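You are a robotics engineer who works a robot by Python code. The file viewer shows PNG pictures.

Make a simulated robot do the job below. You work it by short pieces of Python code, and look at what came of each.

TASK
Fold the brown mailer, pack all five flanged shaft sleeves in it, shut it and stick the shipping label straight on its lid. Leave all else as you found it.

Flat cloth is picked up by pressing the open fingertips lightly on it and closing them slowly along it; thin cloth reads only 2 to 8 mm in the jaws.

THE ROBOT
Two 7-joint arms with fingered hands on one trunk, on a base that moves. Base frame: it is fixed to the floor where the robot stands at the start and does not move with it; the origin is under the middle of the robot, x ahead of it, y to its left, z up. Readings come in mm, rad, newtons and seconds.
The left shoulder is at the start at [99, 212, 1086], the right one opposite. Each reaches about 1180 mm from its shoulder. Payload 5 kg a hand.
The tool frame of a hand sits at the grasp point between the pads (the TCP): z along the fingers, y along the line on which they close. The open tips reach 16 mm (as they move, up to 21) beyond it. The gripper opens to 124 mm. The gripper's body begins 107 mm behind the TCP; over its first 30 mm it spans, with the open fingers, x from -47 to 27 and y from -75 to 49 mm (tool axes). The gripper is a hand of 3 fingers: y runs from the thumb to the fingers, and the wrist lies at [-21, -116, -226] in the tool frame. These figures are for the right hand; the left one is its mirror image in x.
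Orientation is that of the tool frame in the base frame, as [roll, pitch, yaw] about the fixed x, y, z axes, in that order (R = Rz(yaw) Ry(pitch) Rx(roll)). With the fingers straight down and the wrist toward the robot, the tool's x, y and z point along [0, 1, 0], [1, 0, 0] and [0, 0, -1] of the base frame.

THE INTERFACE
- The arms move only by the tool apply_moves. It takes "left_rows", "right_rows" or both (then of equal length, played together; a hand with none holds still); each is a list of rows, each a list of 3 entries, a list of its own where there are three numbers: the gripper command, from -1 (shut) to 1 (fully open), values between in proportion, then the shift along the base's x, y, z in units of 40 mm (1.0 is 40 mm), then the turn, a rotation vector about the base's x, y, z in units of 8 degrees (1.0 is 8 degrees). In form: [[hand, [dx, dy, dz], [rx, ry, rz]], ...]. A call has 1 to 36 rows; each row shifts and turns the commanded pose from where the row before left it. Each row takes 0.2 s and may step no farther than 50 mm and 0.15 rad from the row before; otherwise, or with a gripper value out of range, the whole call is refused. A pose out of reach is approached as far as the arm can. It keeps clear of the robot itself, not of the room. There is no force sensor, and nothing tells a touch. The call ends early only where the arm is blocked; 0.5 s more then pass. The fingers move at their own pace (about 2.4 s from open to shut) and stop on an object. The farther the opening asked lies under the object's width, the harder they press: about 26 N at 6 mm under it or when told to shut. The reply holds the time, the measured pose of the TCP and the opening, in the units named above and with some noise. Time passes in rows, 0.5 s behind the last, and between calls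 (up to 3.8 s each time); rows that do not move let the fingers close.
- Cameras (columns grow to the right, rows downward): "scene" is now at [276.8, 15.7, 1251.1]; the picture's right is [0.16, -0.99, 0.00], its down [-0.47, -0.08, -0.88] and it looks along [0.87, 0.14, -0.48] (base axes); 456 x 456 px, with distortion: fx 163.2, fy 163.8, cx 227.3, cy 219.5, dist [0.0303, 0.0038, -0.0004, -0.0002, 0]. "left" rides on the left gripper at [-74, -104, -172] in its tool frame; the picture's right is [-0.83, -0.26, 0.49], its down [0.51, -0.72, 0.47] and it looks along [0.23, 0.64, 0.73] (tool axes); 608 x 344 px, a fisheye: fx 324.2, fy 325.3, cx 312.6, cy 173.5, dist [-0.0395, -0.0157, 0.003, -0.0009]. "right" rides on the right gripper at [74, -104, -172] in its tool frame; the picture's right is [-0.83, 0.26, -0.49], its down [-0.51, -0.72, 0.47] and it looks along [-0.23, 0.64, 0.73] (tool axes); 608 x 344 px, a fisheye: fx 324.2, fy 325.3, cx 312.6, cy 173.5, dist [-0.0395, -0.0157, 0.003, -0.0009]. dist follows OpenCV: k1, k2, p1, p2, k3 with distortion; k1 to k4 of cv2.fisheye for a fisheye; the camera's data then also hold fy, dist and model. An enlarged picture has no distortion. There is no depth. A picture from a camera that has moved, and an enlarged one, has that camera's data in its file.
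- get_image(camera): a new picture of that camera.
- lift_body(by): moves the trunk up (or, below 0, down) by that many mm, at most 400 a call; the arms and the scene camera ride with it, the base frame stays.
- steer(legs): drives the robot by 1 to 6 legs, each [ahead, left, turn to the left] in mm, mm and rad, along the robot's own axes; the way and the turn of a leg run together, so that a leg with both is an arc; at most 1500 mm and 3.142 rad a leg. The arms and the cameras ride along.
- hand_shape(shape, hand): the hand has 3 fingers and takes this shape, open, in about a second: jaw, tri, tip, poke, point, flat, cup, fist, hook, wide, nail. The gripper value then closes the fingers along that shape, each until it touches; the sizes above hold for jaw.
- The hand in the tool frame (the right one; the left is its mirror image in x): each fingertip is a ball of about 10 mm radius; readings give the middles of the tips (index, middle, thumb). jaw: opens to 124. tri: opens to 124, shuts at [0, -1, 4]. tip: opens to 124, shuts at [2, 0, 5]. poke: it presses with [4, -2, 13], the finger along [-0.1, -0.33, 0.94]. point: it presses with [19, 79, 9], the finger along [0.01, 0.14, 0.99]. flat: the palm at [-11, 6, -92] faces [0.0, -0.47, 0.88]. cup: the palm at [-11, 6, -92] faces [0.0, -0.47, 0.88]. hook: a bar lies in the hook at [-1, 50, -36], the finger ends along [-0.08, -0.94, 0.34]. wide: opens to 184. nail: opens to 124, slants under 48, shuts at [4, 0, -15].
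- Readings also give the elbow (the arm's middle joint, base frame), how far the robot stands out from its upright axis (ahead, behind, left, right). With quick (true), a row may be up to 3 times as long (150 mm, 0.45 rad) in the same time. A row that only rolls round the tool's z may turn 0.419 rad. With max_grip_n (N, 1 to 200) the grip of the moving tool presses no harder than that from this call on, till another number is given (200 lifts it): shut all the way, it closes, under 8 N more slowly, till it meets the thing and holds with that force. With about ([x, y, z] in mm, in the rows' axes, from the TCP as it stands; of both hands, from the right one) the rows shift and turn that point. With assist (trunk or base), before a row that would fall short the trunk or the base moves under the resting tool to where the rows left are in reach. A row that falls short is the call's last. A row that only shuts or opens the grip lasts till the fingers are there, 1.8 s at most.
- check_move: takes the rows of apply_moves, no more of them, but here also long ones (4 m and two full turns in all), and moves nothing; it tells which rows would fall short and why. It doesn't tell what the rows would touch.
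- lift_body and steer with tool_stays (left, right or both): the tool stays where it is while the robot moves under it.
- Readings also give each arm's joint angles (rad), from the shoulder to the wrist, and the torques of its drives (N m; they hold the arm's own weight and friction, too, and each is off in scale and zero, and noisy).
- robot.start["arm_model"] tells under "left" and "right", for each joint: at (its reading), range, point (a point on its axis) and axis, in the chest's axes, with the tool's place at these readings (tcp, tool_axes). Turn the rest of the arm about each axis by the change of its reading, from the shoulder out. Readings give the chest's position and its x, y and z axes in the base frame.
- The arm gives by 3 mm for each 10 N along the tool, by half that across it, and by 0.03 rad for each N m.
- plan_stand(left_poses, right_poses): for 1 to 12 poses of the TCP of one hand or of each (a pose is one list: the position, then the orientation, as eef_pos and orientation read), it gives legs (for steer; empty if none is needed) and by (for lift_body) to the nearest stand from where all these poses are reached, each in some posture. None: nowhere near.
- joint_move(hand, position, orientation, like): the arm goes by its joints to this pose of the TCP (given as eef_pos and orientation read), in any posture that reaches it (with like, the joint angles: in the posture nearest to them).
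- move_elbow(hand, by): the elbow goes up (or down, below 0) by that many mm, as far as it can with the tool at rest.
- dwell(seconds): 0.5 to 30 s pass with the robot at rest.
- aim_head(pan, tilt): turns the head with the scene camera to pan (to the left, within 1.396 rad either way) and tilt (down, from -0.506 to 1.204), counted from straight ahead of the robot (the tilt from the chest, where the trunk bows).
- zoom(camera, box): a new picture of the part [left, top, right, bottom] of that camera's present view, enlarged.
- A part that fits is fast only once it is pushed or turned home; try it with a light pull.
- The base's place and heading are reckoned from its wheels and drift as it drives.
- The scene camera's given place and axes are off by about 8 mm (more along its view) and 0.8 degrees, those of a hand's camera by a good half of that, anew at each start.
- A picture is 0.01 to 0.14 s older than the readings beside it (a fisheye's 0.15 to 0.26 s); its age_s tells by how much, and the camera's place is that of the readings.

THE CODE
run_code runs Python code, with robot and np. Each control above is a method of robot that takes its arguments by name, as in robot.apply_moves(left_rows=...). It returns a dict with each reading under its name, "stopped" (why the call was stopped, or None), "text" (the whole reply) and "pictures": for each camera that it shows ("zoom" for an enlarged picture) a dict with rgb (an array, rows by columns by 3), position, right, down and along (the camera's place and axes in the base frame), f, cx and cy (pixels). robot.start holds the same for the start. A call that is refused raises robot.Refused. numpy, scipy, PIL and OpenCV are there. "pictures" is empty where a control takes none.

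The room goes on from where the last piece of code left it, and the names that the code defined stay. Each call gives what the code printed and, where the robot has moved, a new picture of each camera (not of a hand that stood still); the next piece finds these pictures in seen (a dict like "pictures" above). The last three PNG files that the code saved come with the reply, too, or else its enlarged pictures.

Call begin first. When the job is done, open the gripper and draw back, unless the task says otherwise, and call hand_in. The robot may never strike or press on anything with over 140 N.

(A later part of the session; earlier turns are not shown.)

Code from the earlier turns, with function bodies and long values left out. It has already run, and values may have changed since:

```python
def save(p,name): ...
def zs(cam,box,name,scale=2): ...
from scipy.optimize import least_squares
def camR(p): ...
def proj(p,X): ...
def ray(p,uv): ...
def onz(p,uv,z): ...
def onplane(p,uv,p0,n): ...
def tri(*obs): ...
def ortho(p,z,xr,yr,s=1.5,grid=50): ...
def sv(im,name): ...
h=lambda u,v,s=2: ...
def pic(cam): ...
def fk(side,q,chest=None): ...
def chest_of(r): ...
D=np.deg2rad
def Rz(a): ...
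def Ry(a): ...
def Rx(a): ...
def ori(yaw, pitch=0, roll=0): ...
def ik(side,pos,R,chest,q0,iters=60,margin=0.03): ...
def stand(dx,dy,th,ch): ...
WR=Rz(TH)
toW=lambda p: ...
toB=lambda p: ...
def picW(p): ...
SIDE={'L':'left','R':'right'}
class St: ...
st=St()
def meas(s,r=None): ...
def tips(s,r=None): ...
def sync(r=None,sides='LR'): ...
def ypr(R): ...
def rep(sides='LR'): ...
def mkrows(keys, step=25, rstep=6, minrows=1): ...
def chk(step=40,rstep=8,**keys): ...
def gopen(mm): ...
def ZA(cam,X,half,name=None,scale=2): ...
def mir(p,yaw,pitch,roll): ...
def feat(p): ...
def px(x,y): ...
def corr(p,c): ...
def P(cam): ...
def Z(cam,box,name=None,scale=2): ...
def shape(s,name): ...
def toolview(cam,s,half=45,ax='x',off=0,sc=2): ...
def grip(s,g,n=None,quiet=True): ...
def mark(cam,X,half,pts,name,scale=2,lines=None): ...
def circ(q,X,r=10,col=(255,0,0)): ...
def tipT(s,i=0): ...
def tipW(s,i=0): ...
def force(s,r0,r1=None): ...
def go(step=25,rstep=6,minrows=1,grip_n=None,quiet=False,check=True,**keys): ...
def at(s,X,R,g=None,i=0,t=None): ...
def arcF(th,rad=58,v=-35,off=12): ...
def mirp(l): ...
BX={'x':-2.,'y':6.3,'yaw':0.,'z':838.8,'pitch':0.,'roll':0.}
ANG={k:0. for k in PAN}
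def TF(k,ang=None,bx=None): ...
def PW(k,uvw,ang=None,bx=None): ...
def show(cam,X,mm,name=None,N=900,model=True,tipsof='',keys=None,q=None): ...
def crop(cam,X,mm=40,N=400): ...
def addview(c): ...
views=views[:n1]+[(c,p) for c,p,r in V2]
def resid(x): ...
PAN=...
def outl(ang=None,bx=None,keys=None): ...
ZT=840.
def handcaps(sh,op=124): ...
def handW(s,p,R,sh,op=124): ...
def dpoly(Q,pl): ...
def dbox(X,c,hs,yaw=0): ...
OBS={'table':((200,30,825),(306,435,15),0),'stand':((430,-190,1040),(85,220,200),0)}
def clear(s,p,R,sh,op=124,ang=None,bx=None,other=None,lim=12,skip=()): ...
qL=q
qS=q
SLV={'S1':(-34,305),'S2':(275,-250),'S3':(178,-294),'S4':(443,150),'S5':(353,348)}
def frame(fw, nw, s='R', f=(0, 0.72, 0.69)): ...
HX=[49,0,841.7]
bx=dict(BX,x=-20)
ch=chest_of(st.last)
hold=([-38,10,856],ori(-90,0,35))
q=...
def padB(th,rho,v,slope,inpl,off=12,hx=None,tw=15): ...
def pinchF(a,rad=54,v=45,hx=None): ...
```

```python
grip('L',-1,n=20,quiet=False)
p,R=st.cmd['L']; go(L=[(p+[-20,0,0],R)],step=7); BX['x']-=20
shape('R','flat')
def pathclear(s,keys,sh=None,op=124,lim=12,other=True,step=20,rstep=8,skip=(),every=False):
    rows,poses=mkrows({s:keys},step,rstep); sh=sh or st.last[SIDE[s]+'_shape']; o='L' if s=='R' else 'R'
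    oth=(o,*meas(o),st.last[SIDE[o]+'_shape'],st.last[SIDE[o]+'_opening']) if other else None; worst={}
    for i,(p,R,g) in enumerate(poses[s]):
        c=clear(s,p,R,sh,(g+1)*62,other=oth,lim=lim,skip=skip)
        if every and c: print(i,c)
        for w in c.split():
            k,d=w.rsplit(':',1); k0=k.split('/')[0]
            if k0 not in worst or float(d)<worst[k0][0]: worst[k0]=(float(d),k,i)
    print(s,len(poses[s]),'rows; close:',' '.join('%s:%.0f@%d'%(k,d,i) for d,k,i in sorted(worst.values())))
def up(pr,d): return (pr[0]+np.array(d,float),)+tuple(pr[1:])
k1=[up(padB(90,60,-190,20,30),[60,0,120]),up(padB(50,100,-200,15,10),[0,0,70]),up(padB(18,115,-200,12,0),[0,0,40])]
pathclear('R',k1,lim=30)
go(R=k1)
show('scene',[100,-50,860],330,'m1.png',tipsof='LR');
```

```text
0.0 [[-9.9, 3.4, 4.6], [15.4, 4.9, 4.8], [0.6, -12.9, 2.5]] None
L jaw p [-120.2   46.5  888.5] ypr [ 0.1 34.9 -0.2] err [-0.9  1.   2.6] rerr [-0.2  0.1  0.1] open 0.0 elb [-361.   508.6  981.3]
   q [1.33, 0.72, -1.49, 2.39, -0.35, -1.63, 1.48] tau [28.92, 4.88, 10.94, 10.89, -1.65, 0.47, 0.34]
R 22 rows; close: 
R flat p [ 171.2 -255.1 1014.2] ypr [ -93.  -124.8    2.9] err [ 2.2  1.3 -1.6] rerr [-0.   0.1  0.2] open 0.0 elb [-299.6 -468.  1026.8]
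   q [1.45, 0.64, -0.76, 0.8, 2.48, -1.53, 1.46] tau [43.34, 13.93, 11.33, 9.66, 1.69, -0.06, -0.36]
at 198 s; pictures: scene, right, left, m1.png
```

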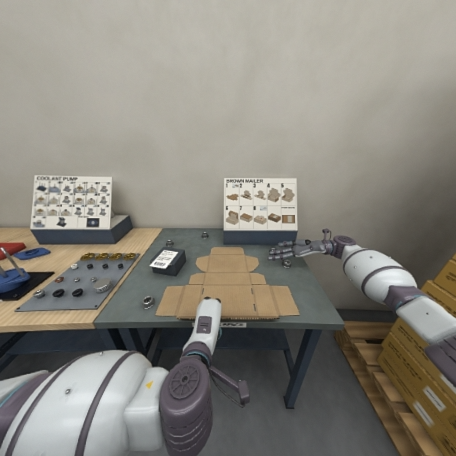

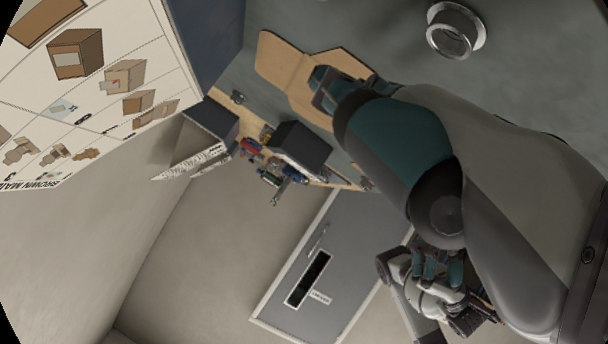

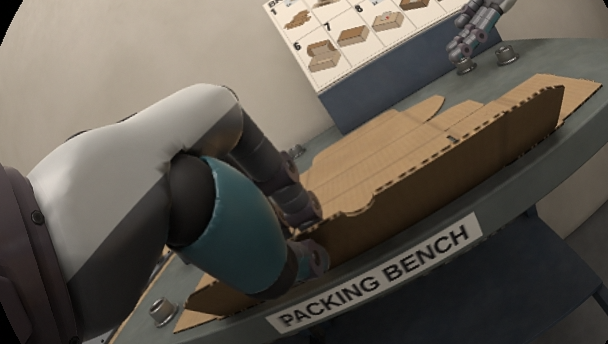

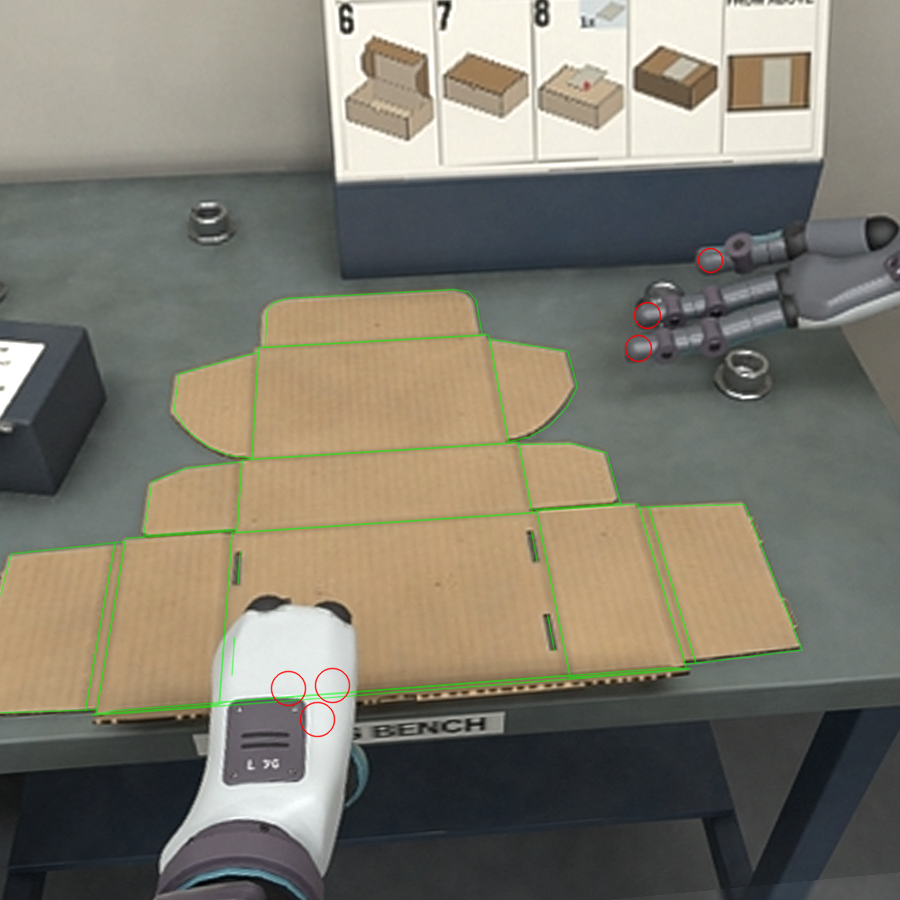

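```python
go(L=[pinchF(a) for a in (45,35,25)],rstep=4)
st.last=robot.dwell(seconds=.5)
ANG['F']=25
show('scene',[100,-50,860],330,'m1.png',tipsof='LR'); show('right',[200,-100,860],200,'m2.png',tipsof='R',N=700);
```

```text
L jaw p [-140.3   44.7  867.5] ypr [-0.4 65.   0. ] err [-2.9 -0.8  3. ] rerr [ 0.   0.  -0.4] open 0.0 elb [-396.1  500.1  938.7]
   q [1.21, 0.71, -1.71, 2.21, -1.14, -1.63, 1.68] tau [23.4, 5.61, 7.76, 11.79, -1.01, 0.3, 0.43]
at 201 s; pictures: scene, left, m1.png, m2.png
```

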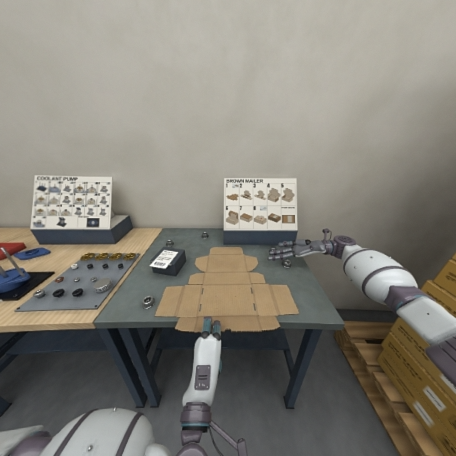

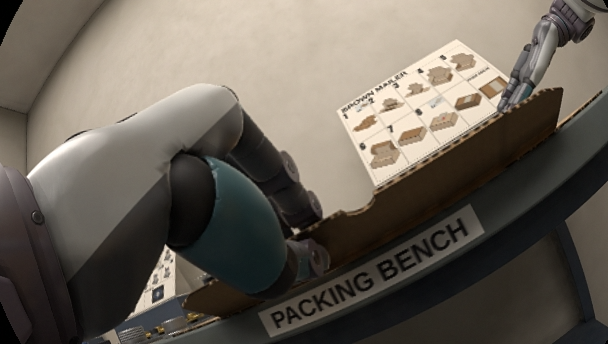

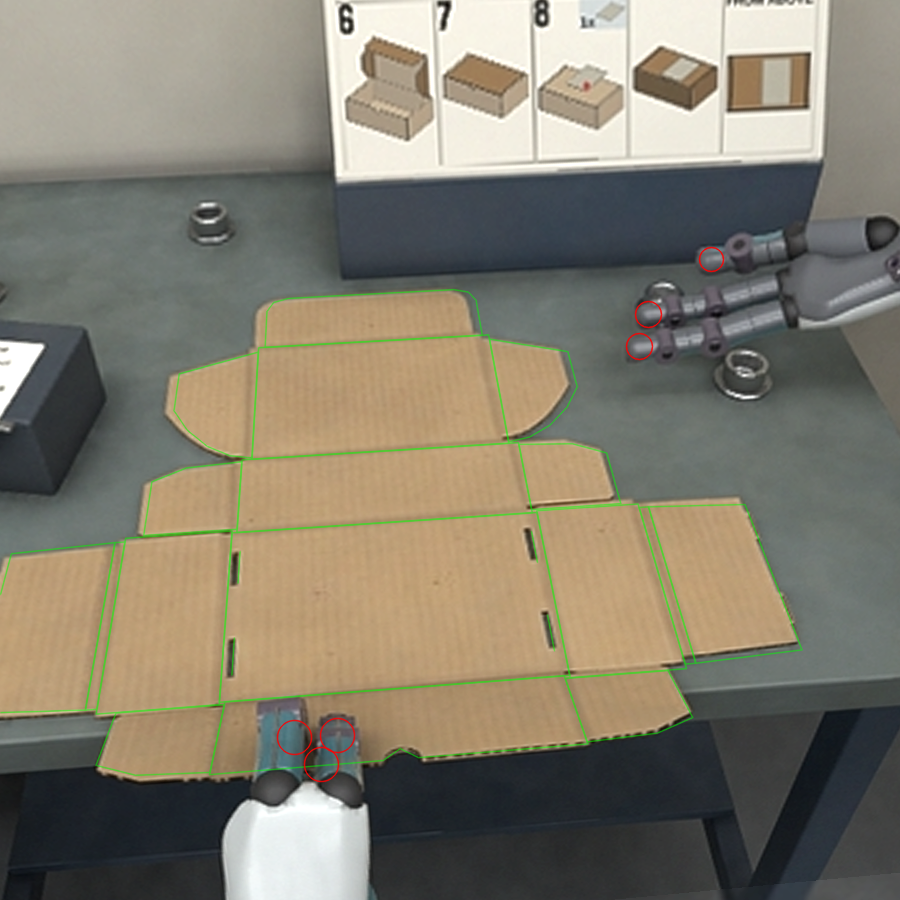

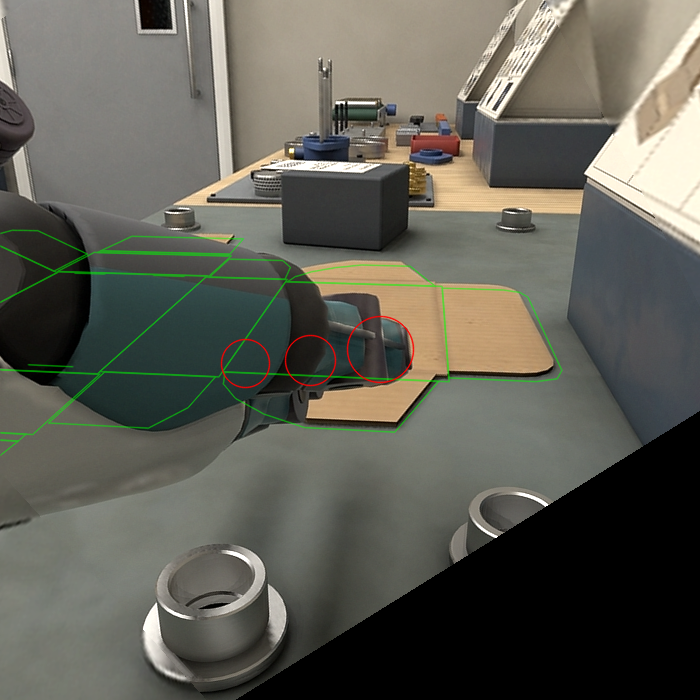

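```python
H0=PW('base',[-69.1,0])
go(L=[pinchF(40),pinchF(55)]+[pinchF(55+h_*0.14,hx=H0+[h_*0.05,0,h_]) for h_ in (40,80,120)],rstep=5,step=15)
st.last=robot.dwell(seconds=1)
ANG['F']=55; BX0=dict(BX)
def settilt(H,beta):
    BX['pitch']=beta; c=np.array(H)+Ry(beta)@[69.1,0,0]; BX.update(x=c[0],y=c[1],z=c[2])
settilt(H0+[6,0,120],17)
qs=show('scene',[100,-50,860],330,'m1.png',tipsof='LR'); qr=show('right',[150,-100,880],250,'m2.png',tipsof='R',N=800);
```

```text
L jaw p [-100.6   45.5 1015.6] ypr [ 0.1 18.3 -0.2] err [-1.3  0.   2.6] rerr [-0.2 -0.1  0.1] open 0.0 elb [-293.   485.9 1050.2]
   q [1.54, 0.66, -1.16, 2.41, 0.35, -1.81, 1.32] tau [34.55, 2.88, 12.23, 5.43, -1.54, 0.82, 0.28]
at 205 s; pictures: scene, left, m1.png, m2.png
```

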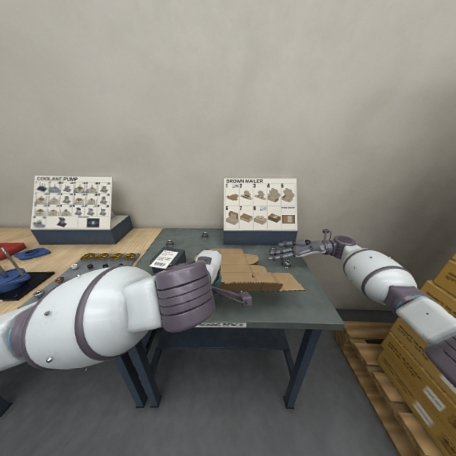

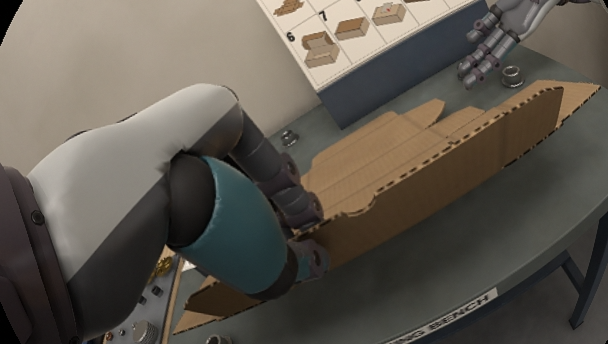

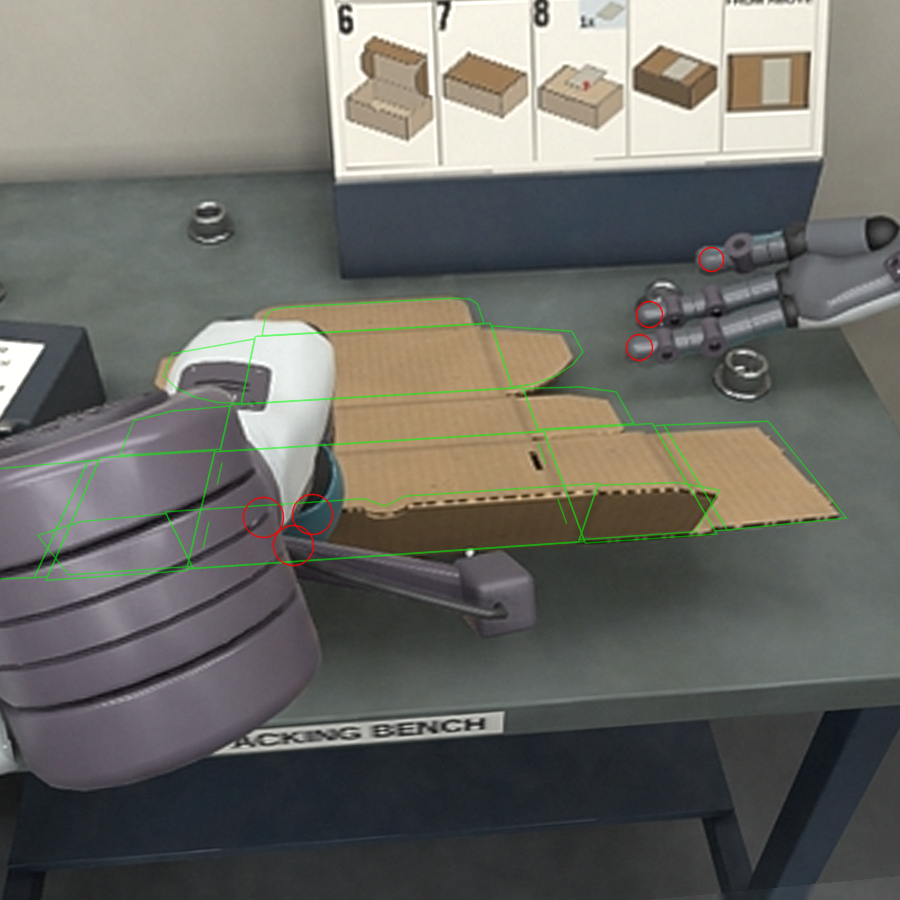

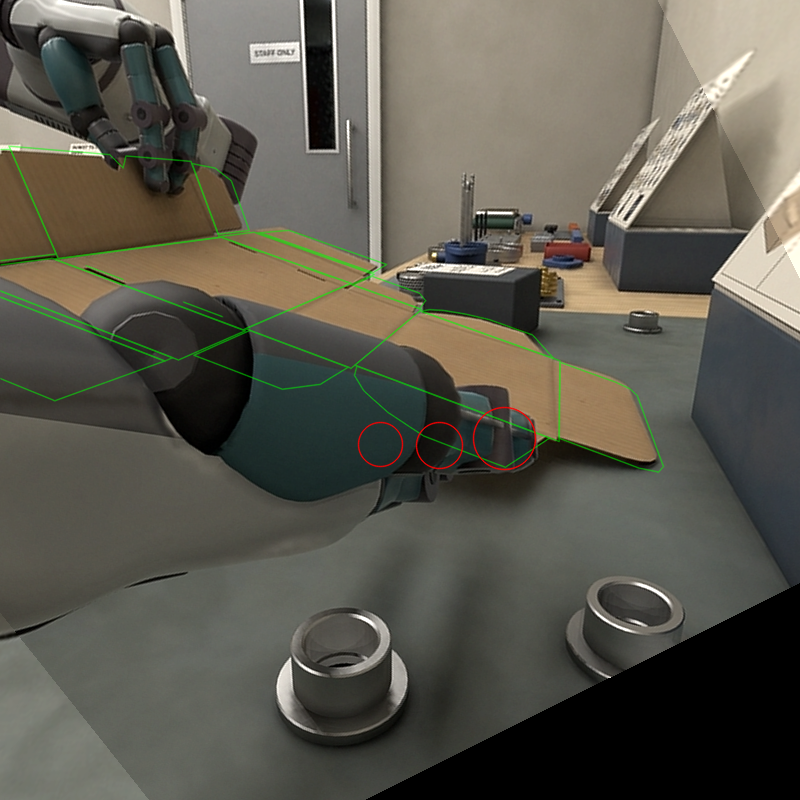

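```python
settilt(H0+[6,3,119],19); ANG.update(B=2.5,lid=1,T=0); BX['yaw']=0.7
print(PW('T',[344,0]))
def padH(X,slope,lat,inpl=0):
    fw=np.array([-np.sin(D(inpl)),np.cos(D(inpl)),0])*np.cos(D(slope))-np.array([0,0,1.])*np.sin(D(slope))
    R=frame(fw,[-np.sin(D(lat)),0,np.cos(D(lat))]); return np.array(X,float)-R@np.array([-15,122,-16.]),R
k2=[padH([120,-200,886],14,0),padH([120,-190,870],14,0),padH([120,-150,862],14,0),padH([120,-100,862],14,0)]
pathclear('R',k2,lim=25,every=True)
```

```text
[312.8   7.5 841. ]
2 S3/ix0:14 table/ix2:19
3 S3/ix0:15 table/ix2:16
4 S3/palm:13 table/ix2:14 DR/ix2:25
5 table/ix2:11 S3/palm:11 DR/ix2:18 eBR/mi2:24
6 table/ix2:11 DR/ix2:14 S3/palm:16 eBR/mi2:23
7 DR/ix1:9 table/ix2:11 eBR/mi1:21 S3/palm:24
8 DR/th2:4 table/ix2:11 eBR/mi0:17 lid/ix2:20 B/mi2:21
R 9 rows; close: DR/th2:4@8 S3/palm:11@5 table/ix2:11@5 eBR/mi0:17@8 lid/ix2:20@8 B/mi2:21@8
at 205 s; pictures: none, as the robot has not moved
```

```python
k2[-1]=padH([120,-108,862],14,0)
go(R=k2,step=15)
show('scene',[120,-120,860],200,'m1.png',tipsof='R'); show('left',[120,-120,880],150,'m2.png',tipsof='R',N=700);
```

```text
R flat p [ 137.1 -158.8  973.8] ypr [ -89.9 -122.5   -0.2] err [2.1 0.7 0.1] rerr [0.3 0.2 0.1] open 0.0 elb [-320.6 -463.4  987. ]
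   q [1.34, 0.62, -0.76, 1.03, 2.42, -1.38, 1.55] tau [43.0, 14.45, 13.27, 10.63, 1.48, 0.14, -0.29]
at 208 s; pictures: scene, right, m1.png, m2.png
```

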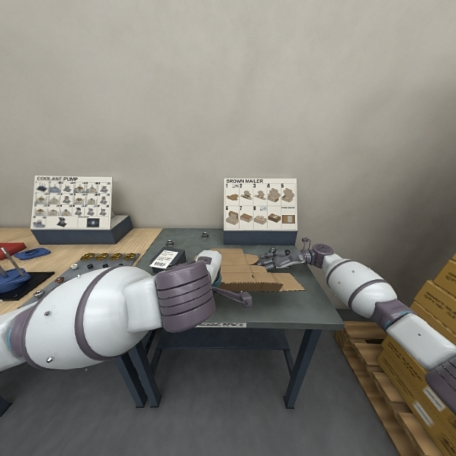

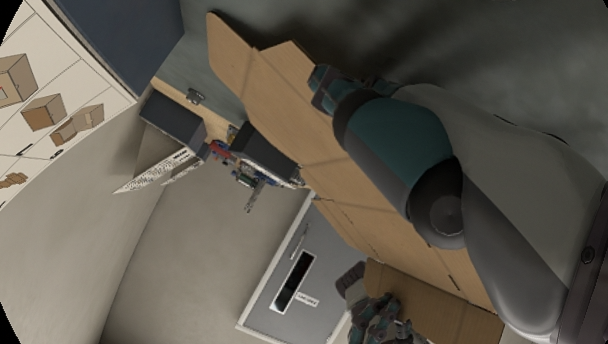

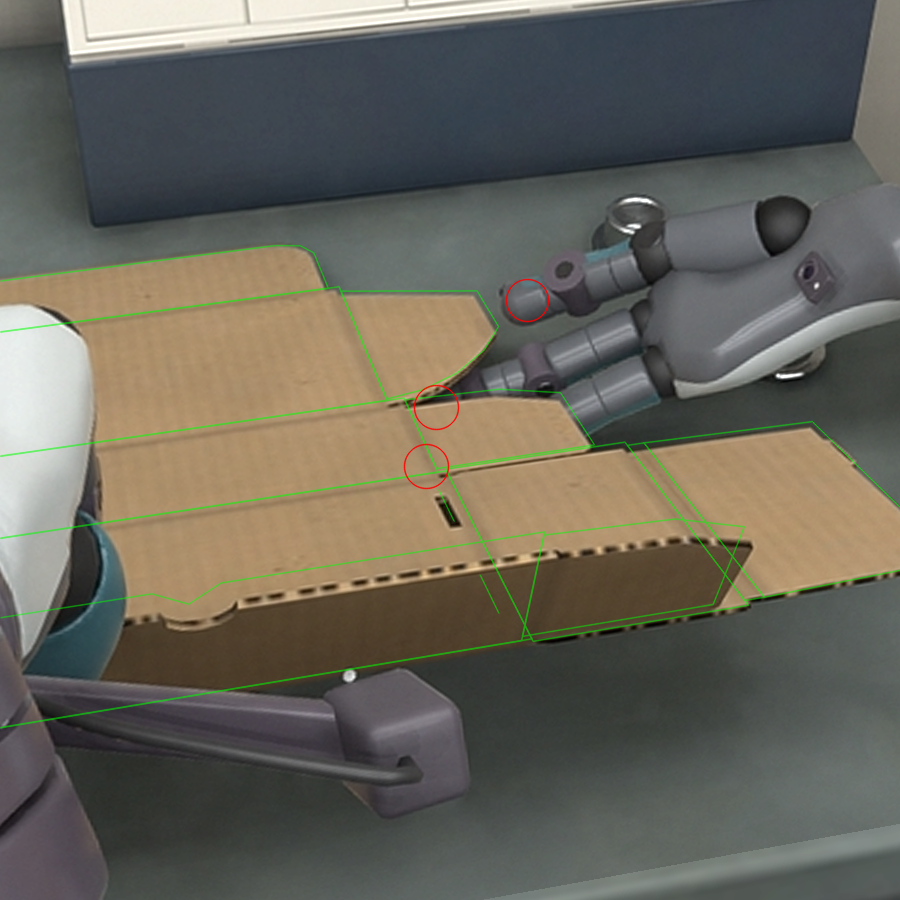

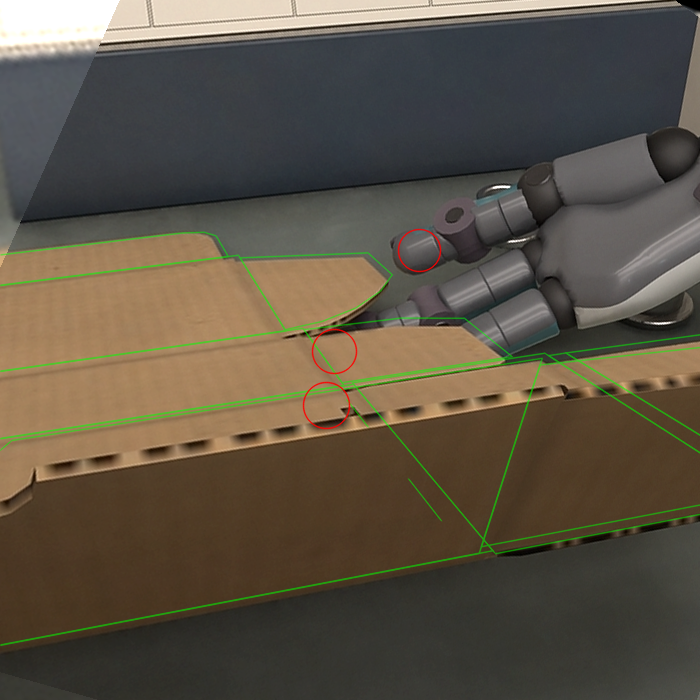

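```python
Lk=[pinchF(55+h_*0.14-(120-h_)*0.08,hx=H0+[h_*0.05,0,h_]) for h_ in (90,60,30,2)]
Rk=[padH([120,-111,870],11,0),padH([122,-110,880],8,2),padH([125,-106,888],6,5),padH([130,-100,890],6,8)]
go(L=Lk,R=Rk,step=10)
BX.update(BX0); settilt(H0+[0,1,0],-12); ANG.update(B=0,lid=-3,F=57)
show('scene',[100,-50,860],300,'m1.png',tipsof='R'); show('right',[150,-100,900],250,'m2.png',tipsof='R',N=700);
```

```text
L jaw p [-125.8   46.1  885.6] ypr [ 0.1 44.2  0. ] err [0.1 0.6 3.2] rerr [-0.   0.   0.1] open 0.0 elb [-374.7  506.8  969.1]
   q [1.29, 0.73, -1.57, 2.37, -0.61, -1.62, 1.53] tau [27.91, 5.28, 10.12, 12.0, -1.61, 0.52, 0.38]
R flat p [ 133.7 -163.3  993.7] ypr [ -88.8 -130.1    7.9] err [ 2.3  3.1 -0.9] rerr [-0.1  0.1  0.4] open 0.0 elb [-316.3 -436.3  971.2]
   q [1.31, 0.56, -0.64, 0.96, 2.44, -1.48, 1.4] tau [42.79, 12.72, 12.53, 11.91, 2.0, 0.09, -0.38]
at 212 s; pictures: scene, right, left, m1.png, m2.png
```

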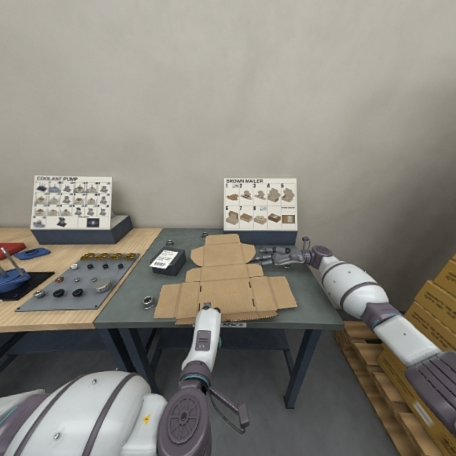

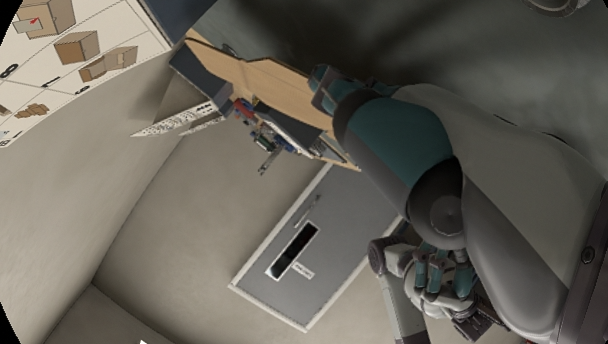

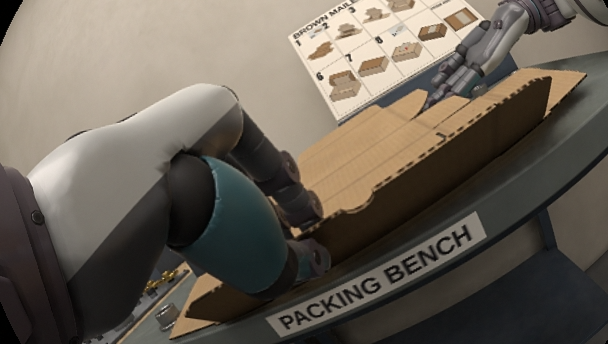

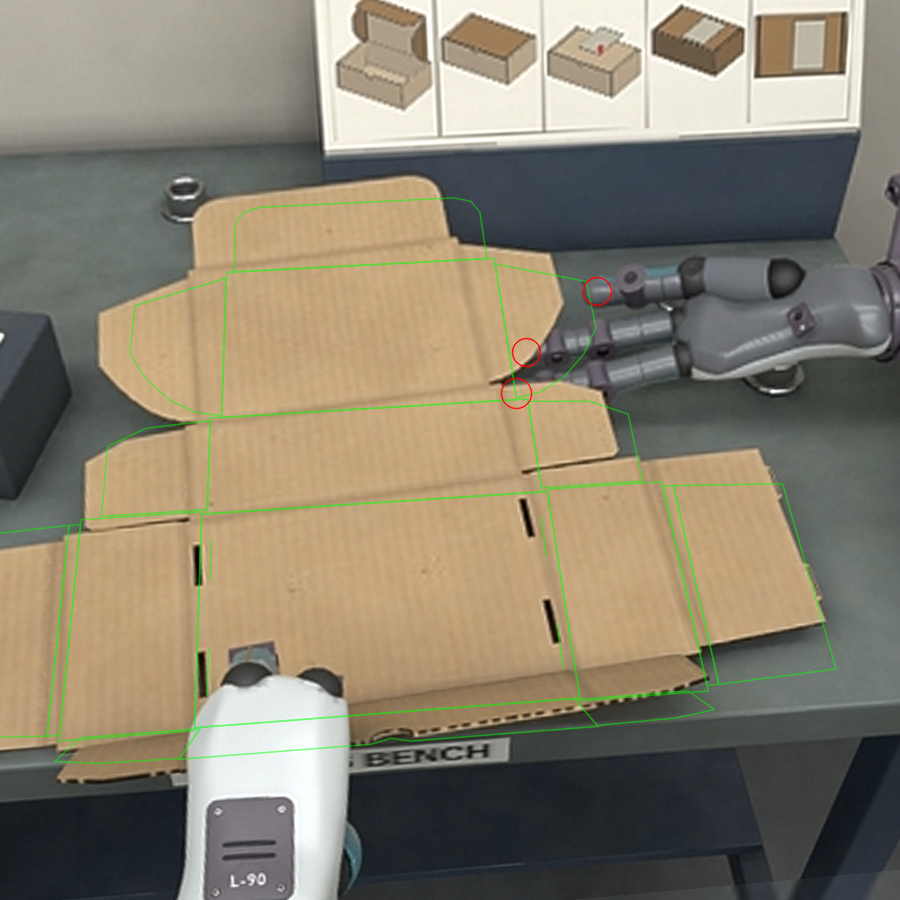

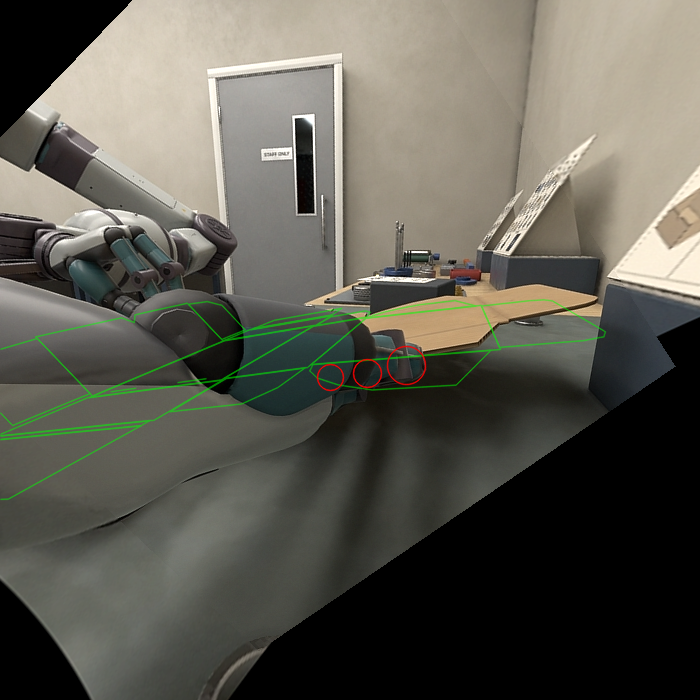

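```python
def fit(obs,free,prior=None,verbose=True):
    # obs: (q,panel,(u,v),pixel); free: names in BX or ANG
    def un(x):
        b=dict(BX);a=dict(ANG)
        for k,v in zip(free,x):
            (b if k in b else a)[k]=v
        return a,b
    x0=np.array([BX[k] if k in BX else ANG[k] for k in free],float)
    def res(x):
        a,b=un(x); o=[]
        for q,k,uv,pix in obs:
            X=PW(k,uv,a,b); o.append((proj(q,X)[0]-pix)*np.linalg.norm(X-q['position'])/q['f'])
        return np.r_[np.concatenate(o),(x-x0)*0.02]
    s=least_squares(res,x0); a,b=un(s.x); ANG.update(a); BX.update(b)
    if verbose: print({k:round(float(v),1) for k,v in zip(free,s.x)},'res',np.round(np.linalg.norm(s.fun[:2*len(obs)].reshape(-1,2),axis=1),1))
qs=crop('scene',np.array([100,-50,860.]),300,900); qr=crop('right',np.array([150,-100,900.]),250,700)
SL={'LB':(36.5,101.4,1),'LF':(-36.5,101.4,1),'RB':(36.5,-101.4,1),'RF':(-36.5,-101.4,1)}
fit([(qs,'base',SL['LB'],(198,565)),(qs,'base',SL['RB'],(527,517)),(qs,'base',SL['RF'],(551,621)),(qs,'base',(-69.1,108),(190,735)),(qs,'SR',(-70.8,-181.9),(702,650)),(qs,'SR',(70.8,-181.9),(638,459)),(qs,'SL',(70.8,181.9),(64,535)),
 (qs,'DR',(247.7,-160.7),(549,254)),(qr,'DR',(247.7,-160.7),(460,341)),(qs,'DL',(247.7,160.7),(99,314)),(qs,'lid',(276,-97.3),(457,239)),(qr,'lid',(276,-97.3),(494,322)),(qs,'lid',(276,97.3),(188,270)),(qs,'eBR',(72.3,-169.6),(619,456)),(qs,'eBR',(124.8,-169.6),(605,392))],['x','y','z','yaw','pitch','roll','B','lid','eBR','DR'])
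print(clear('R',*meas('R'),'flat',lim=30)); print(tips('R'))
for lat in (8,0,-8):
    print(lat,[clear('R',*padH([135,v,888],5,lat),'flat',lim=10) for v in (-100,-80,-60)])
```

```text
{'x': -21.7, 'y': 8.0, 'z': 864.9, 'yaw': 3.9, 'pitch': -7.3, 'roll': -1.8, 'B': -6.1, 'lid': 18.1, 'eBR': 7.4, 'DR': 6.6} res [2.1 1.6 1.2 3.2 3.6 2.  2.7 3.1 4.  1.7 1.6 5.5 1.4 3.2 3.6]
DR/ix1:-9 eBR/mi1:-4 B/mi2:4 lid/mi2:8
[[ 164.7 -109.   887.3]
 [ 133.7  -97.9  877.2]
 [ 196.5 -162.3  911.7]]
8 ['DR/mi2:-8 eBR/mi1:-2 B/mi2:7', 'DR/mi1:-10 lid/mi2:-5 eBR/mi1:-2 B/mi2:1', 'DR/ix0:-12 lid/ix2:-9 eBR/mi0:-4 B/mi1:-1']
0 ['DR/mi2:-8 eBR/mi1:-2 B/mi2:7', 'DR/mi1:-10 lid/mi2:-5 eBR/mi1:-3 B/mi2:1', 'DR/mi1:-9 lid/mi1:-8 eBR/mi0:-5 B/mi1:-2']
-8 ['DR/mi2:-8 eBR/mi1:-3 B/mi2:7', 'DR/mi1:-10 lid/mi2:-5 eBR/mi1:-4 B/mi2:0', 'DR/mi1:-9 lid/mi1:-7 eBR/mi0:-6 B/mi1:-2']
at 212 s; pictures: 357_zoom.png, 359_zoom.png
```

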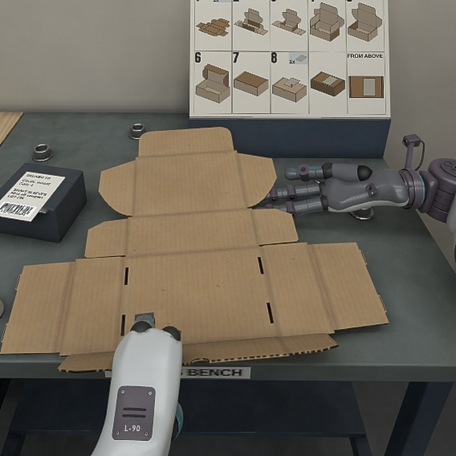

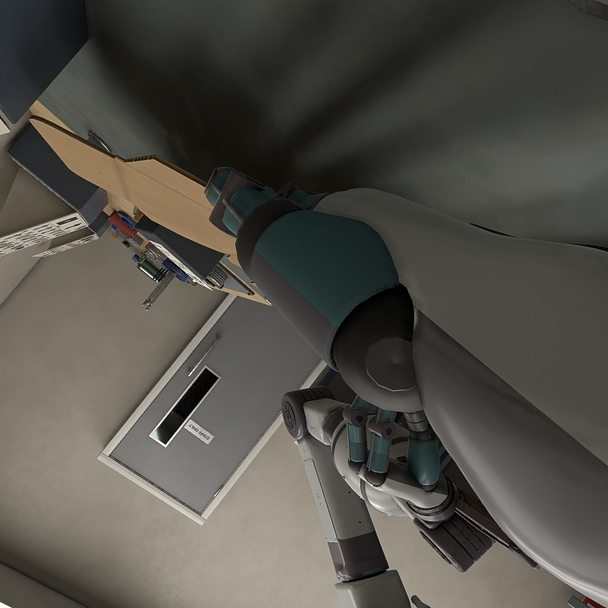

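```python
print(st.last['right_fingertips'],st.last['left_fingertips'])
for t in st.log[-4:]: print([l for l in t.split('\n') if 'right_fingertips' in l])
show('scene',[140,-120,890],100,'m1.png',tipsof='R',model=False,N=700); show('left',[140,-120,890],120,'m2.png',tipsof='R',model=False,N=700); show('left',[-60,-50,860],200,'m3.png',tipsof='L',model=False,N=700);
```

```text
[[17.2, 118.6, -29.7], [-14.6, 130.5, -24.4], [51.0, 68.5, -58.1]] [[-8.9, 5.5, 5.4], [16.0, 3.4, 3.9], [-1.4, -13.1, 3.6]]
['right_fingertips: [[16.1, 118.9, -30.1], [-14.6, 130.5, -24.4], [51.0, 68.5, -58.1]]']
['right_fingertips: [[16.1, 118.9, -30.1], [-14.6, 130.5, -24.4], [51.0, 68.5, -58.1]]']
['right_fingertips: [[16.1, 118.9, -30.1], [-14.6, 130.5, -24.4], [51.0, 68.5, -58.1]]']
['right_fingertips: [[17.2, 118.6, -29.7], [-14.6, 130.5, -24.4], [51.0, 68.5, -58.1]]']
at 212 s; pictures: m1.png, m2.png, m3.png
```

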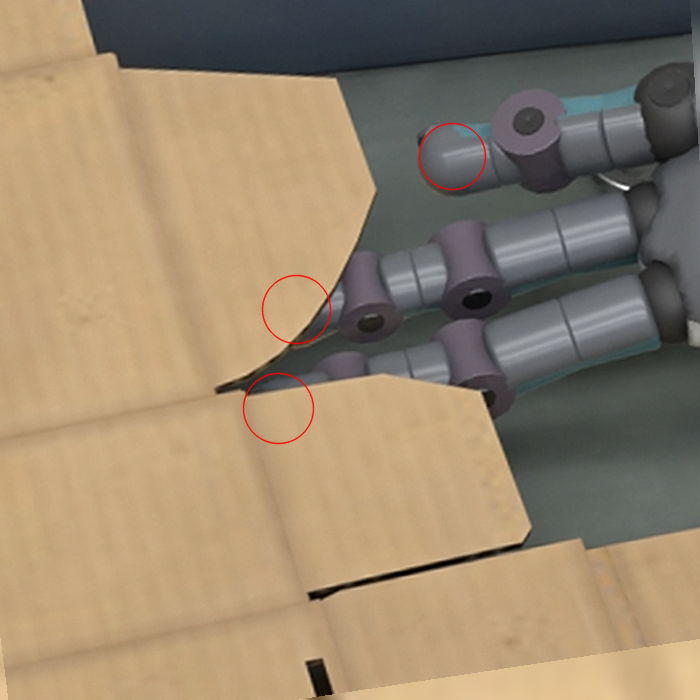

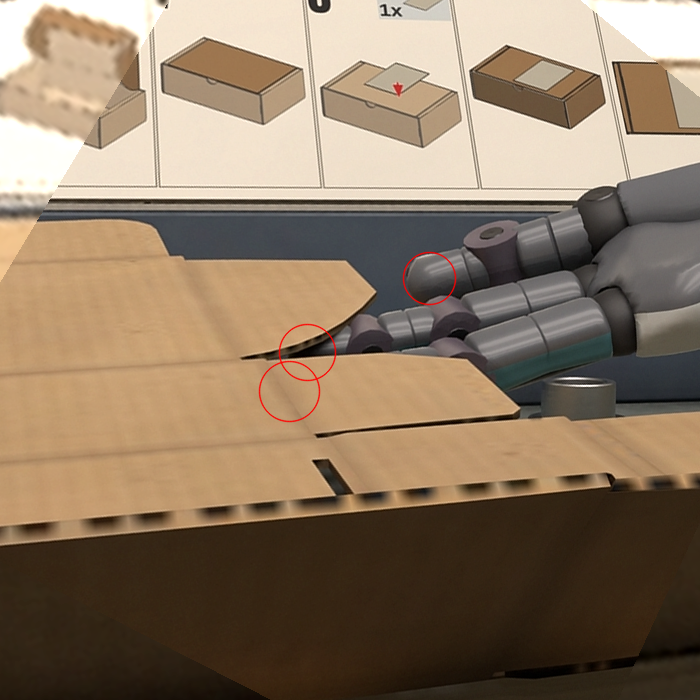

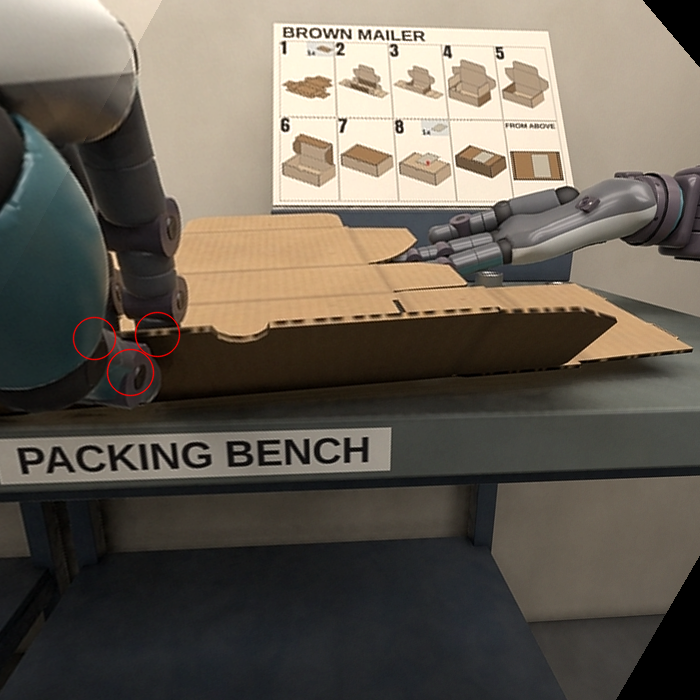

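```python
def padI(X,slope,lat,inpl=0,i=0):
    R=padH(X,slope,lat,inpl)[1]; return np.array(X,float)-R@tipT('R',i),R
for sl,lat,z in ((6,8,887),(2,-20,890),(0,-25,893),(-2,-28,895)):
    p,R=padI([165,-109,z],sl,lat); print(sl,lat,np.array(st.last['right_fingertips'])@R.T+p,clear('R',p,R,'flat',lim=25,skip=list(PAN)),clear('R',p+[0,45,0],R,'flat',lim=25,skip=list(PAN)))
```

```text
6 8 [[ 165.  -109.   887. ]
 [ 134.1  -97.7  877. ]
 [ 196.5 -162.6  911.5]]  
2 -20 [[ 165.  -109.   890. ]
 [ 133.6  -96.5  896.3]
 [ 201.6 -164.7  893.7]]  
0 -25 [[ 165.  -109.   893. ]
 [ 134.3  -96.7  902.4]
 [ 201.6 -164.8  891.5]]  
-2 -28 [[ 165.  -109.   895. ]
 [ 134.9  -97.1  906.5]
 [ 201.5 -164.7  889.7]]
at 212 s; pictures: none, as the robot has not moved
```

```python
go(R=[padI([165,-109,888],2,-17),padI([160,-64,888],2,-17)],step=8,rstep=4)
print(tips('R'))
show('scene',[100,-50,860],300,'m1.png',tipsof='R',model=False); show('left',[140,-120,890],120,'m2.png',tipsof='R',model=False,N=700);
```

```text
R flat p [ 175.9 -124.   995.5] ypr [ -90.4 -134.4  -16.8] err [2.  1.4 1.3] rerr [ 0.3 -0.2  0.1] open 0.0 elb [-309.  -414.2  960.1]
   q [1.31, 0.5, -0.63, 0.97, 2.47, -1.36, 1.83] tau [44.92, 11.07, 12.53, 13.65, 1.99, 0.01, -0.26]
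[[ 161.4  -61.1  892.2]
 [ 130.4  -49.7  894.2]
 [ 198.8 -117.6  895. ]]
at 215 s; pictures: scene, right, m1.png, m2.png
```

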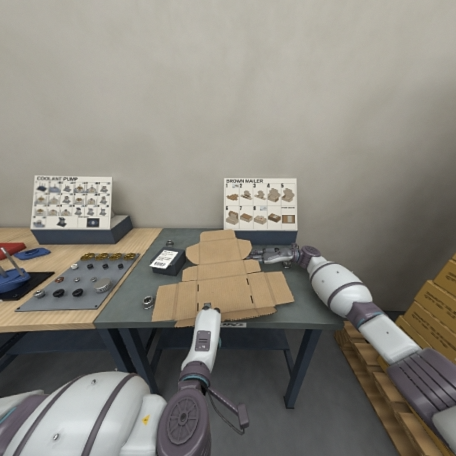

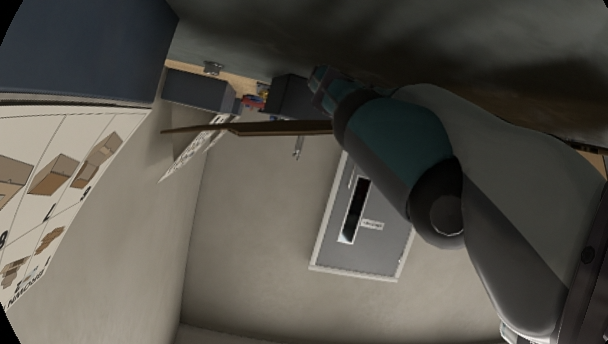

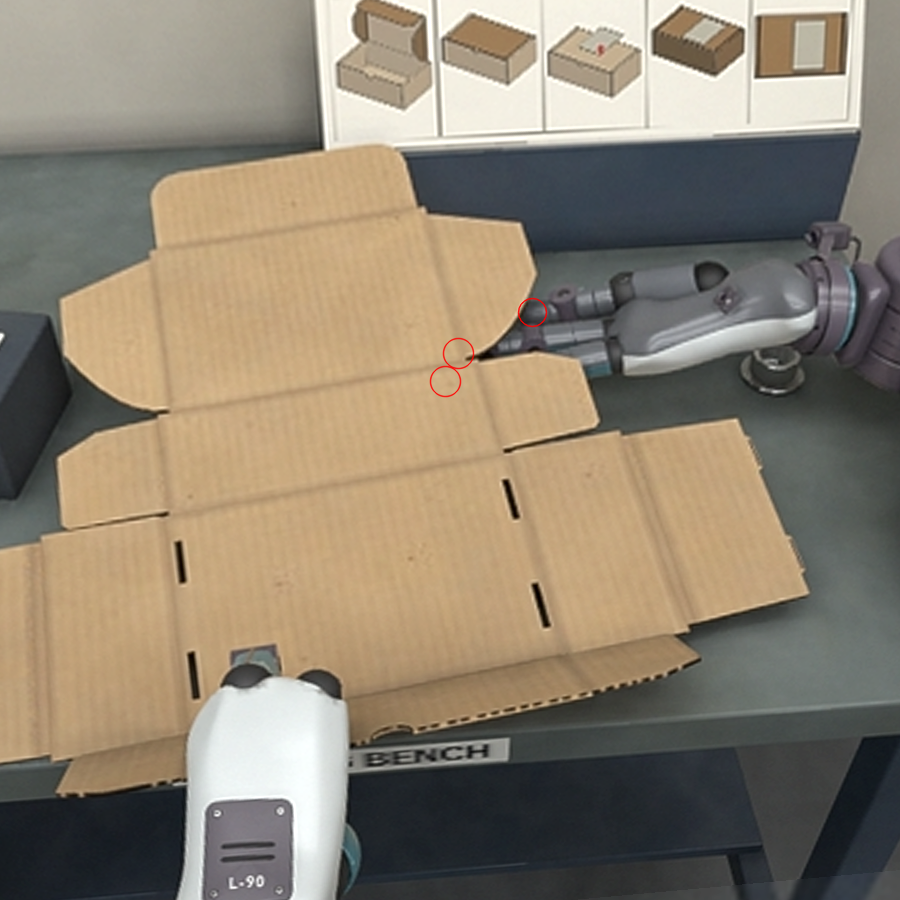

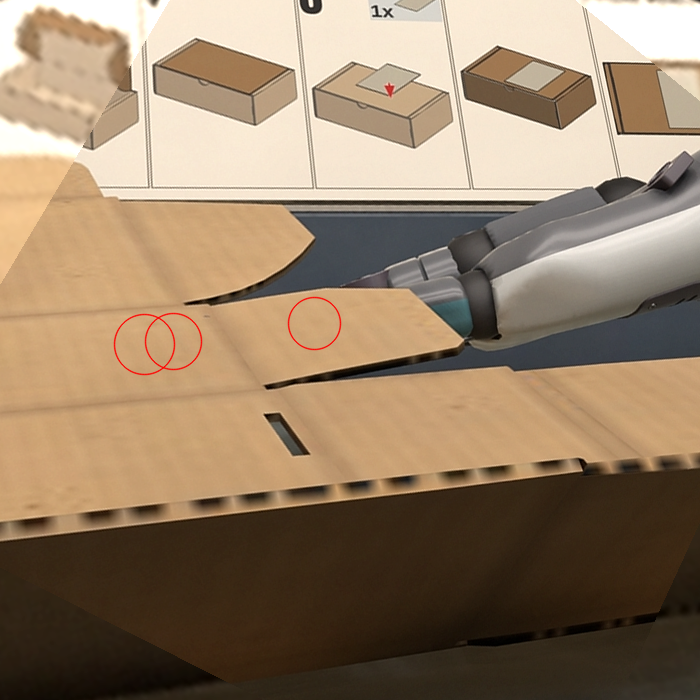

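```python
grip('L',gopen(45),quiet=False)
p,R=st.cmd['L']
go(L=[(p-R[:,2]*60,R),([-110,70,1000],ori(-20,20))],quiet=True)
go(L=[([-70,30,960],ori(-83,0,25),gopen(90))])
qs=show('scene',[50,0,860],300,'m1.png',tipsof='LR',model=False); ql=show('left',[0,-50,860],200,'m2.png',tipsof='LR',model=False,N=800);
```

```text
44.7 [[-8.3, 31.9, 5.8], [16.2, 33.2, 5.0], [1.1, -33.9, 4.2]] None
CHECK 0 9 left hand would fall short: row 4, 5, 6, 7, 8, 9 (row 4: joint 4 at its end (1 is at the shoulder); short by 9.0 mm and 0.052 rad; another posture of the arm reaches the last pose; with assist the robot looks for a place from which the rows are in reach)
left fingertips at the last pose, as now bent (base frame): [[705.0, 19.0, 1007.0], [708.0, 42.0, 1007.0], [644.0, 33.0, 985.0]]
Traceback (most recent call last):
  File "code42", line 4, in <module>
    go(L=[(p-R[:,2]*60,R),([-110,70,1000],ori(-20,20))],quiet=True)
    ~~^^^^^^^^^^^^^^^^^^^^^^^^^^^^^^^^^^^^^^^^^^^^^^^^^^^^^^^^^^^^^
  File "code22", line 9, in go
    print('CHECK',a,N,c['text']); raise RuntimeError('unreachable')
                                  ^^^^^^^^^^^^^^^^^^^^^^^^^^^^^^^^^
RuntimeError: unreachable
at 217 s; pictures: scene, left
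```

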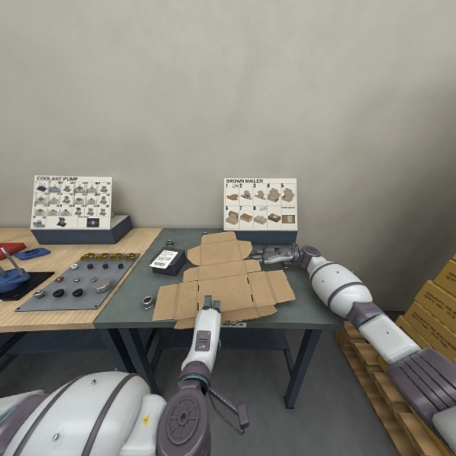

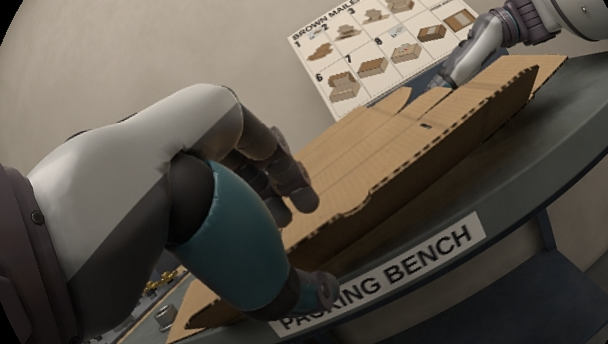

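```python
p,R=st.cmd['L']
go(L=[(p-R[:,2]*48,R),([-140,45,965],ori(-15,25)),([-80,30,975],ori(-45,10,10))],quiet=True)
go(L=[([-70,30,960],ori(-83,0,25),gopen(90))])
qs=show('scene',[50,0,860],300,'m1.png',tipsof='LR',model=False); ql=show('left',[0,-50,860],200,'m2.png',tipsof='LR',model=False,N=800);
```

```text
CHECK 0 13 left hand would fall short: row 4, 5, 6, 7 (row 4: joint 4 at its end (1 is at the shoulder); short by 6.0 mm and 0.052 rad; another posture of the arm reaches the last pose; with assist the robot looks for a place from which the rows are in reach)
left fingertips at the last pose, as now bent (base frame): [[736.0, -26.0, 975.0], [749.0, -6.0, 980.0], [686.0, 16.0, 966.0]]
Traceback (most recent call last):
  File "code43", line 3, in <module>
    go(L=[(p-R[:,2]*48,R),([-140,45,965],ori(-15,25)),([-80,30,975],ori(-45,10,10))],quiet=True)
    ~~^^^^^^^^^^^^^^^^^^^^^^^^^^^^^^^^^^^^^^^^^^^^^^^^^^^^^^^^^^^^^^^^^^^^^^^^^^^^^^^^^^^^^^^^^^
  File "code22", line 9, in go
    print('CHECK',a,N,c['text']); raise RuntimeError('unreachable')
                                  ^^^^^^^^^^^^^^^^^^^^^^^^^^^^^^^^^
RuntimeError: unreachable
at 217 s; pictures: scene
```

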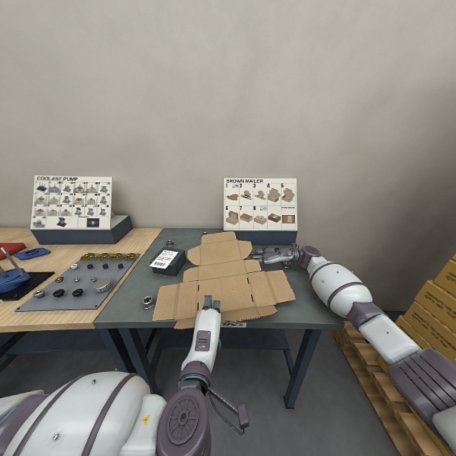

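```python
p,R=st.cmd['L']
go(L=[(p-R[:,2]*45,R),([-155,15,955],ori(-5,48)),([-90,10,975],ori(-25,35,5))],quiet=True)
go(L=[([-70,30,960],ori(-83,0,25),gopen(90))])
qs=show('scene',[50,0,860],300,'m1.png',tipsof='LR',model=False); ql=show('left',[0,-50,860],200,'m2.png',tipsof='LR',model=False,N=800);
```

```text
L jaw p [-70.3  31.1 960.1] ypr [-83.   0.  25.] err [-0.3  1.1  0.1] rerr [-0.  -0.  -0.1] open 91.0 elb [-299.6  541.3 1293.8]
   q [2.25, 0.8, -1.94, 2.16, 1.09, -0.63, 0.02] tau [38.21, -2.5, 15.09, 0.8, -0.34, 1.45, 0.34]
at 222 s; pictures: scene, left, m1.png, m2.png
```

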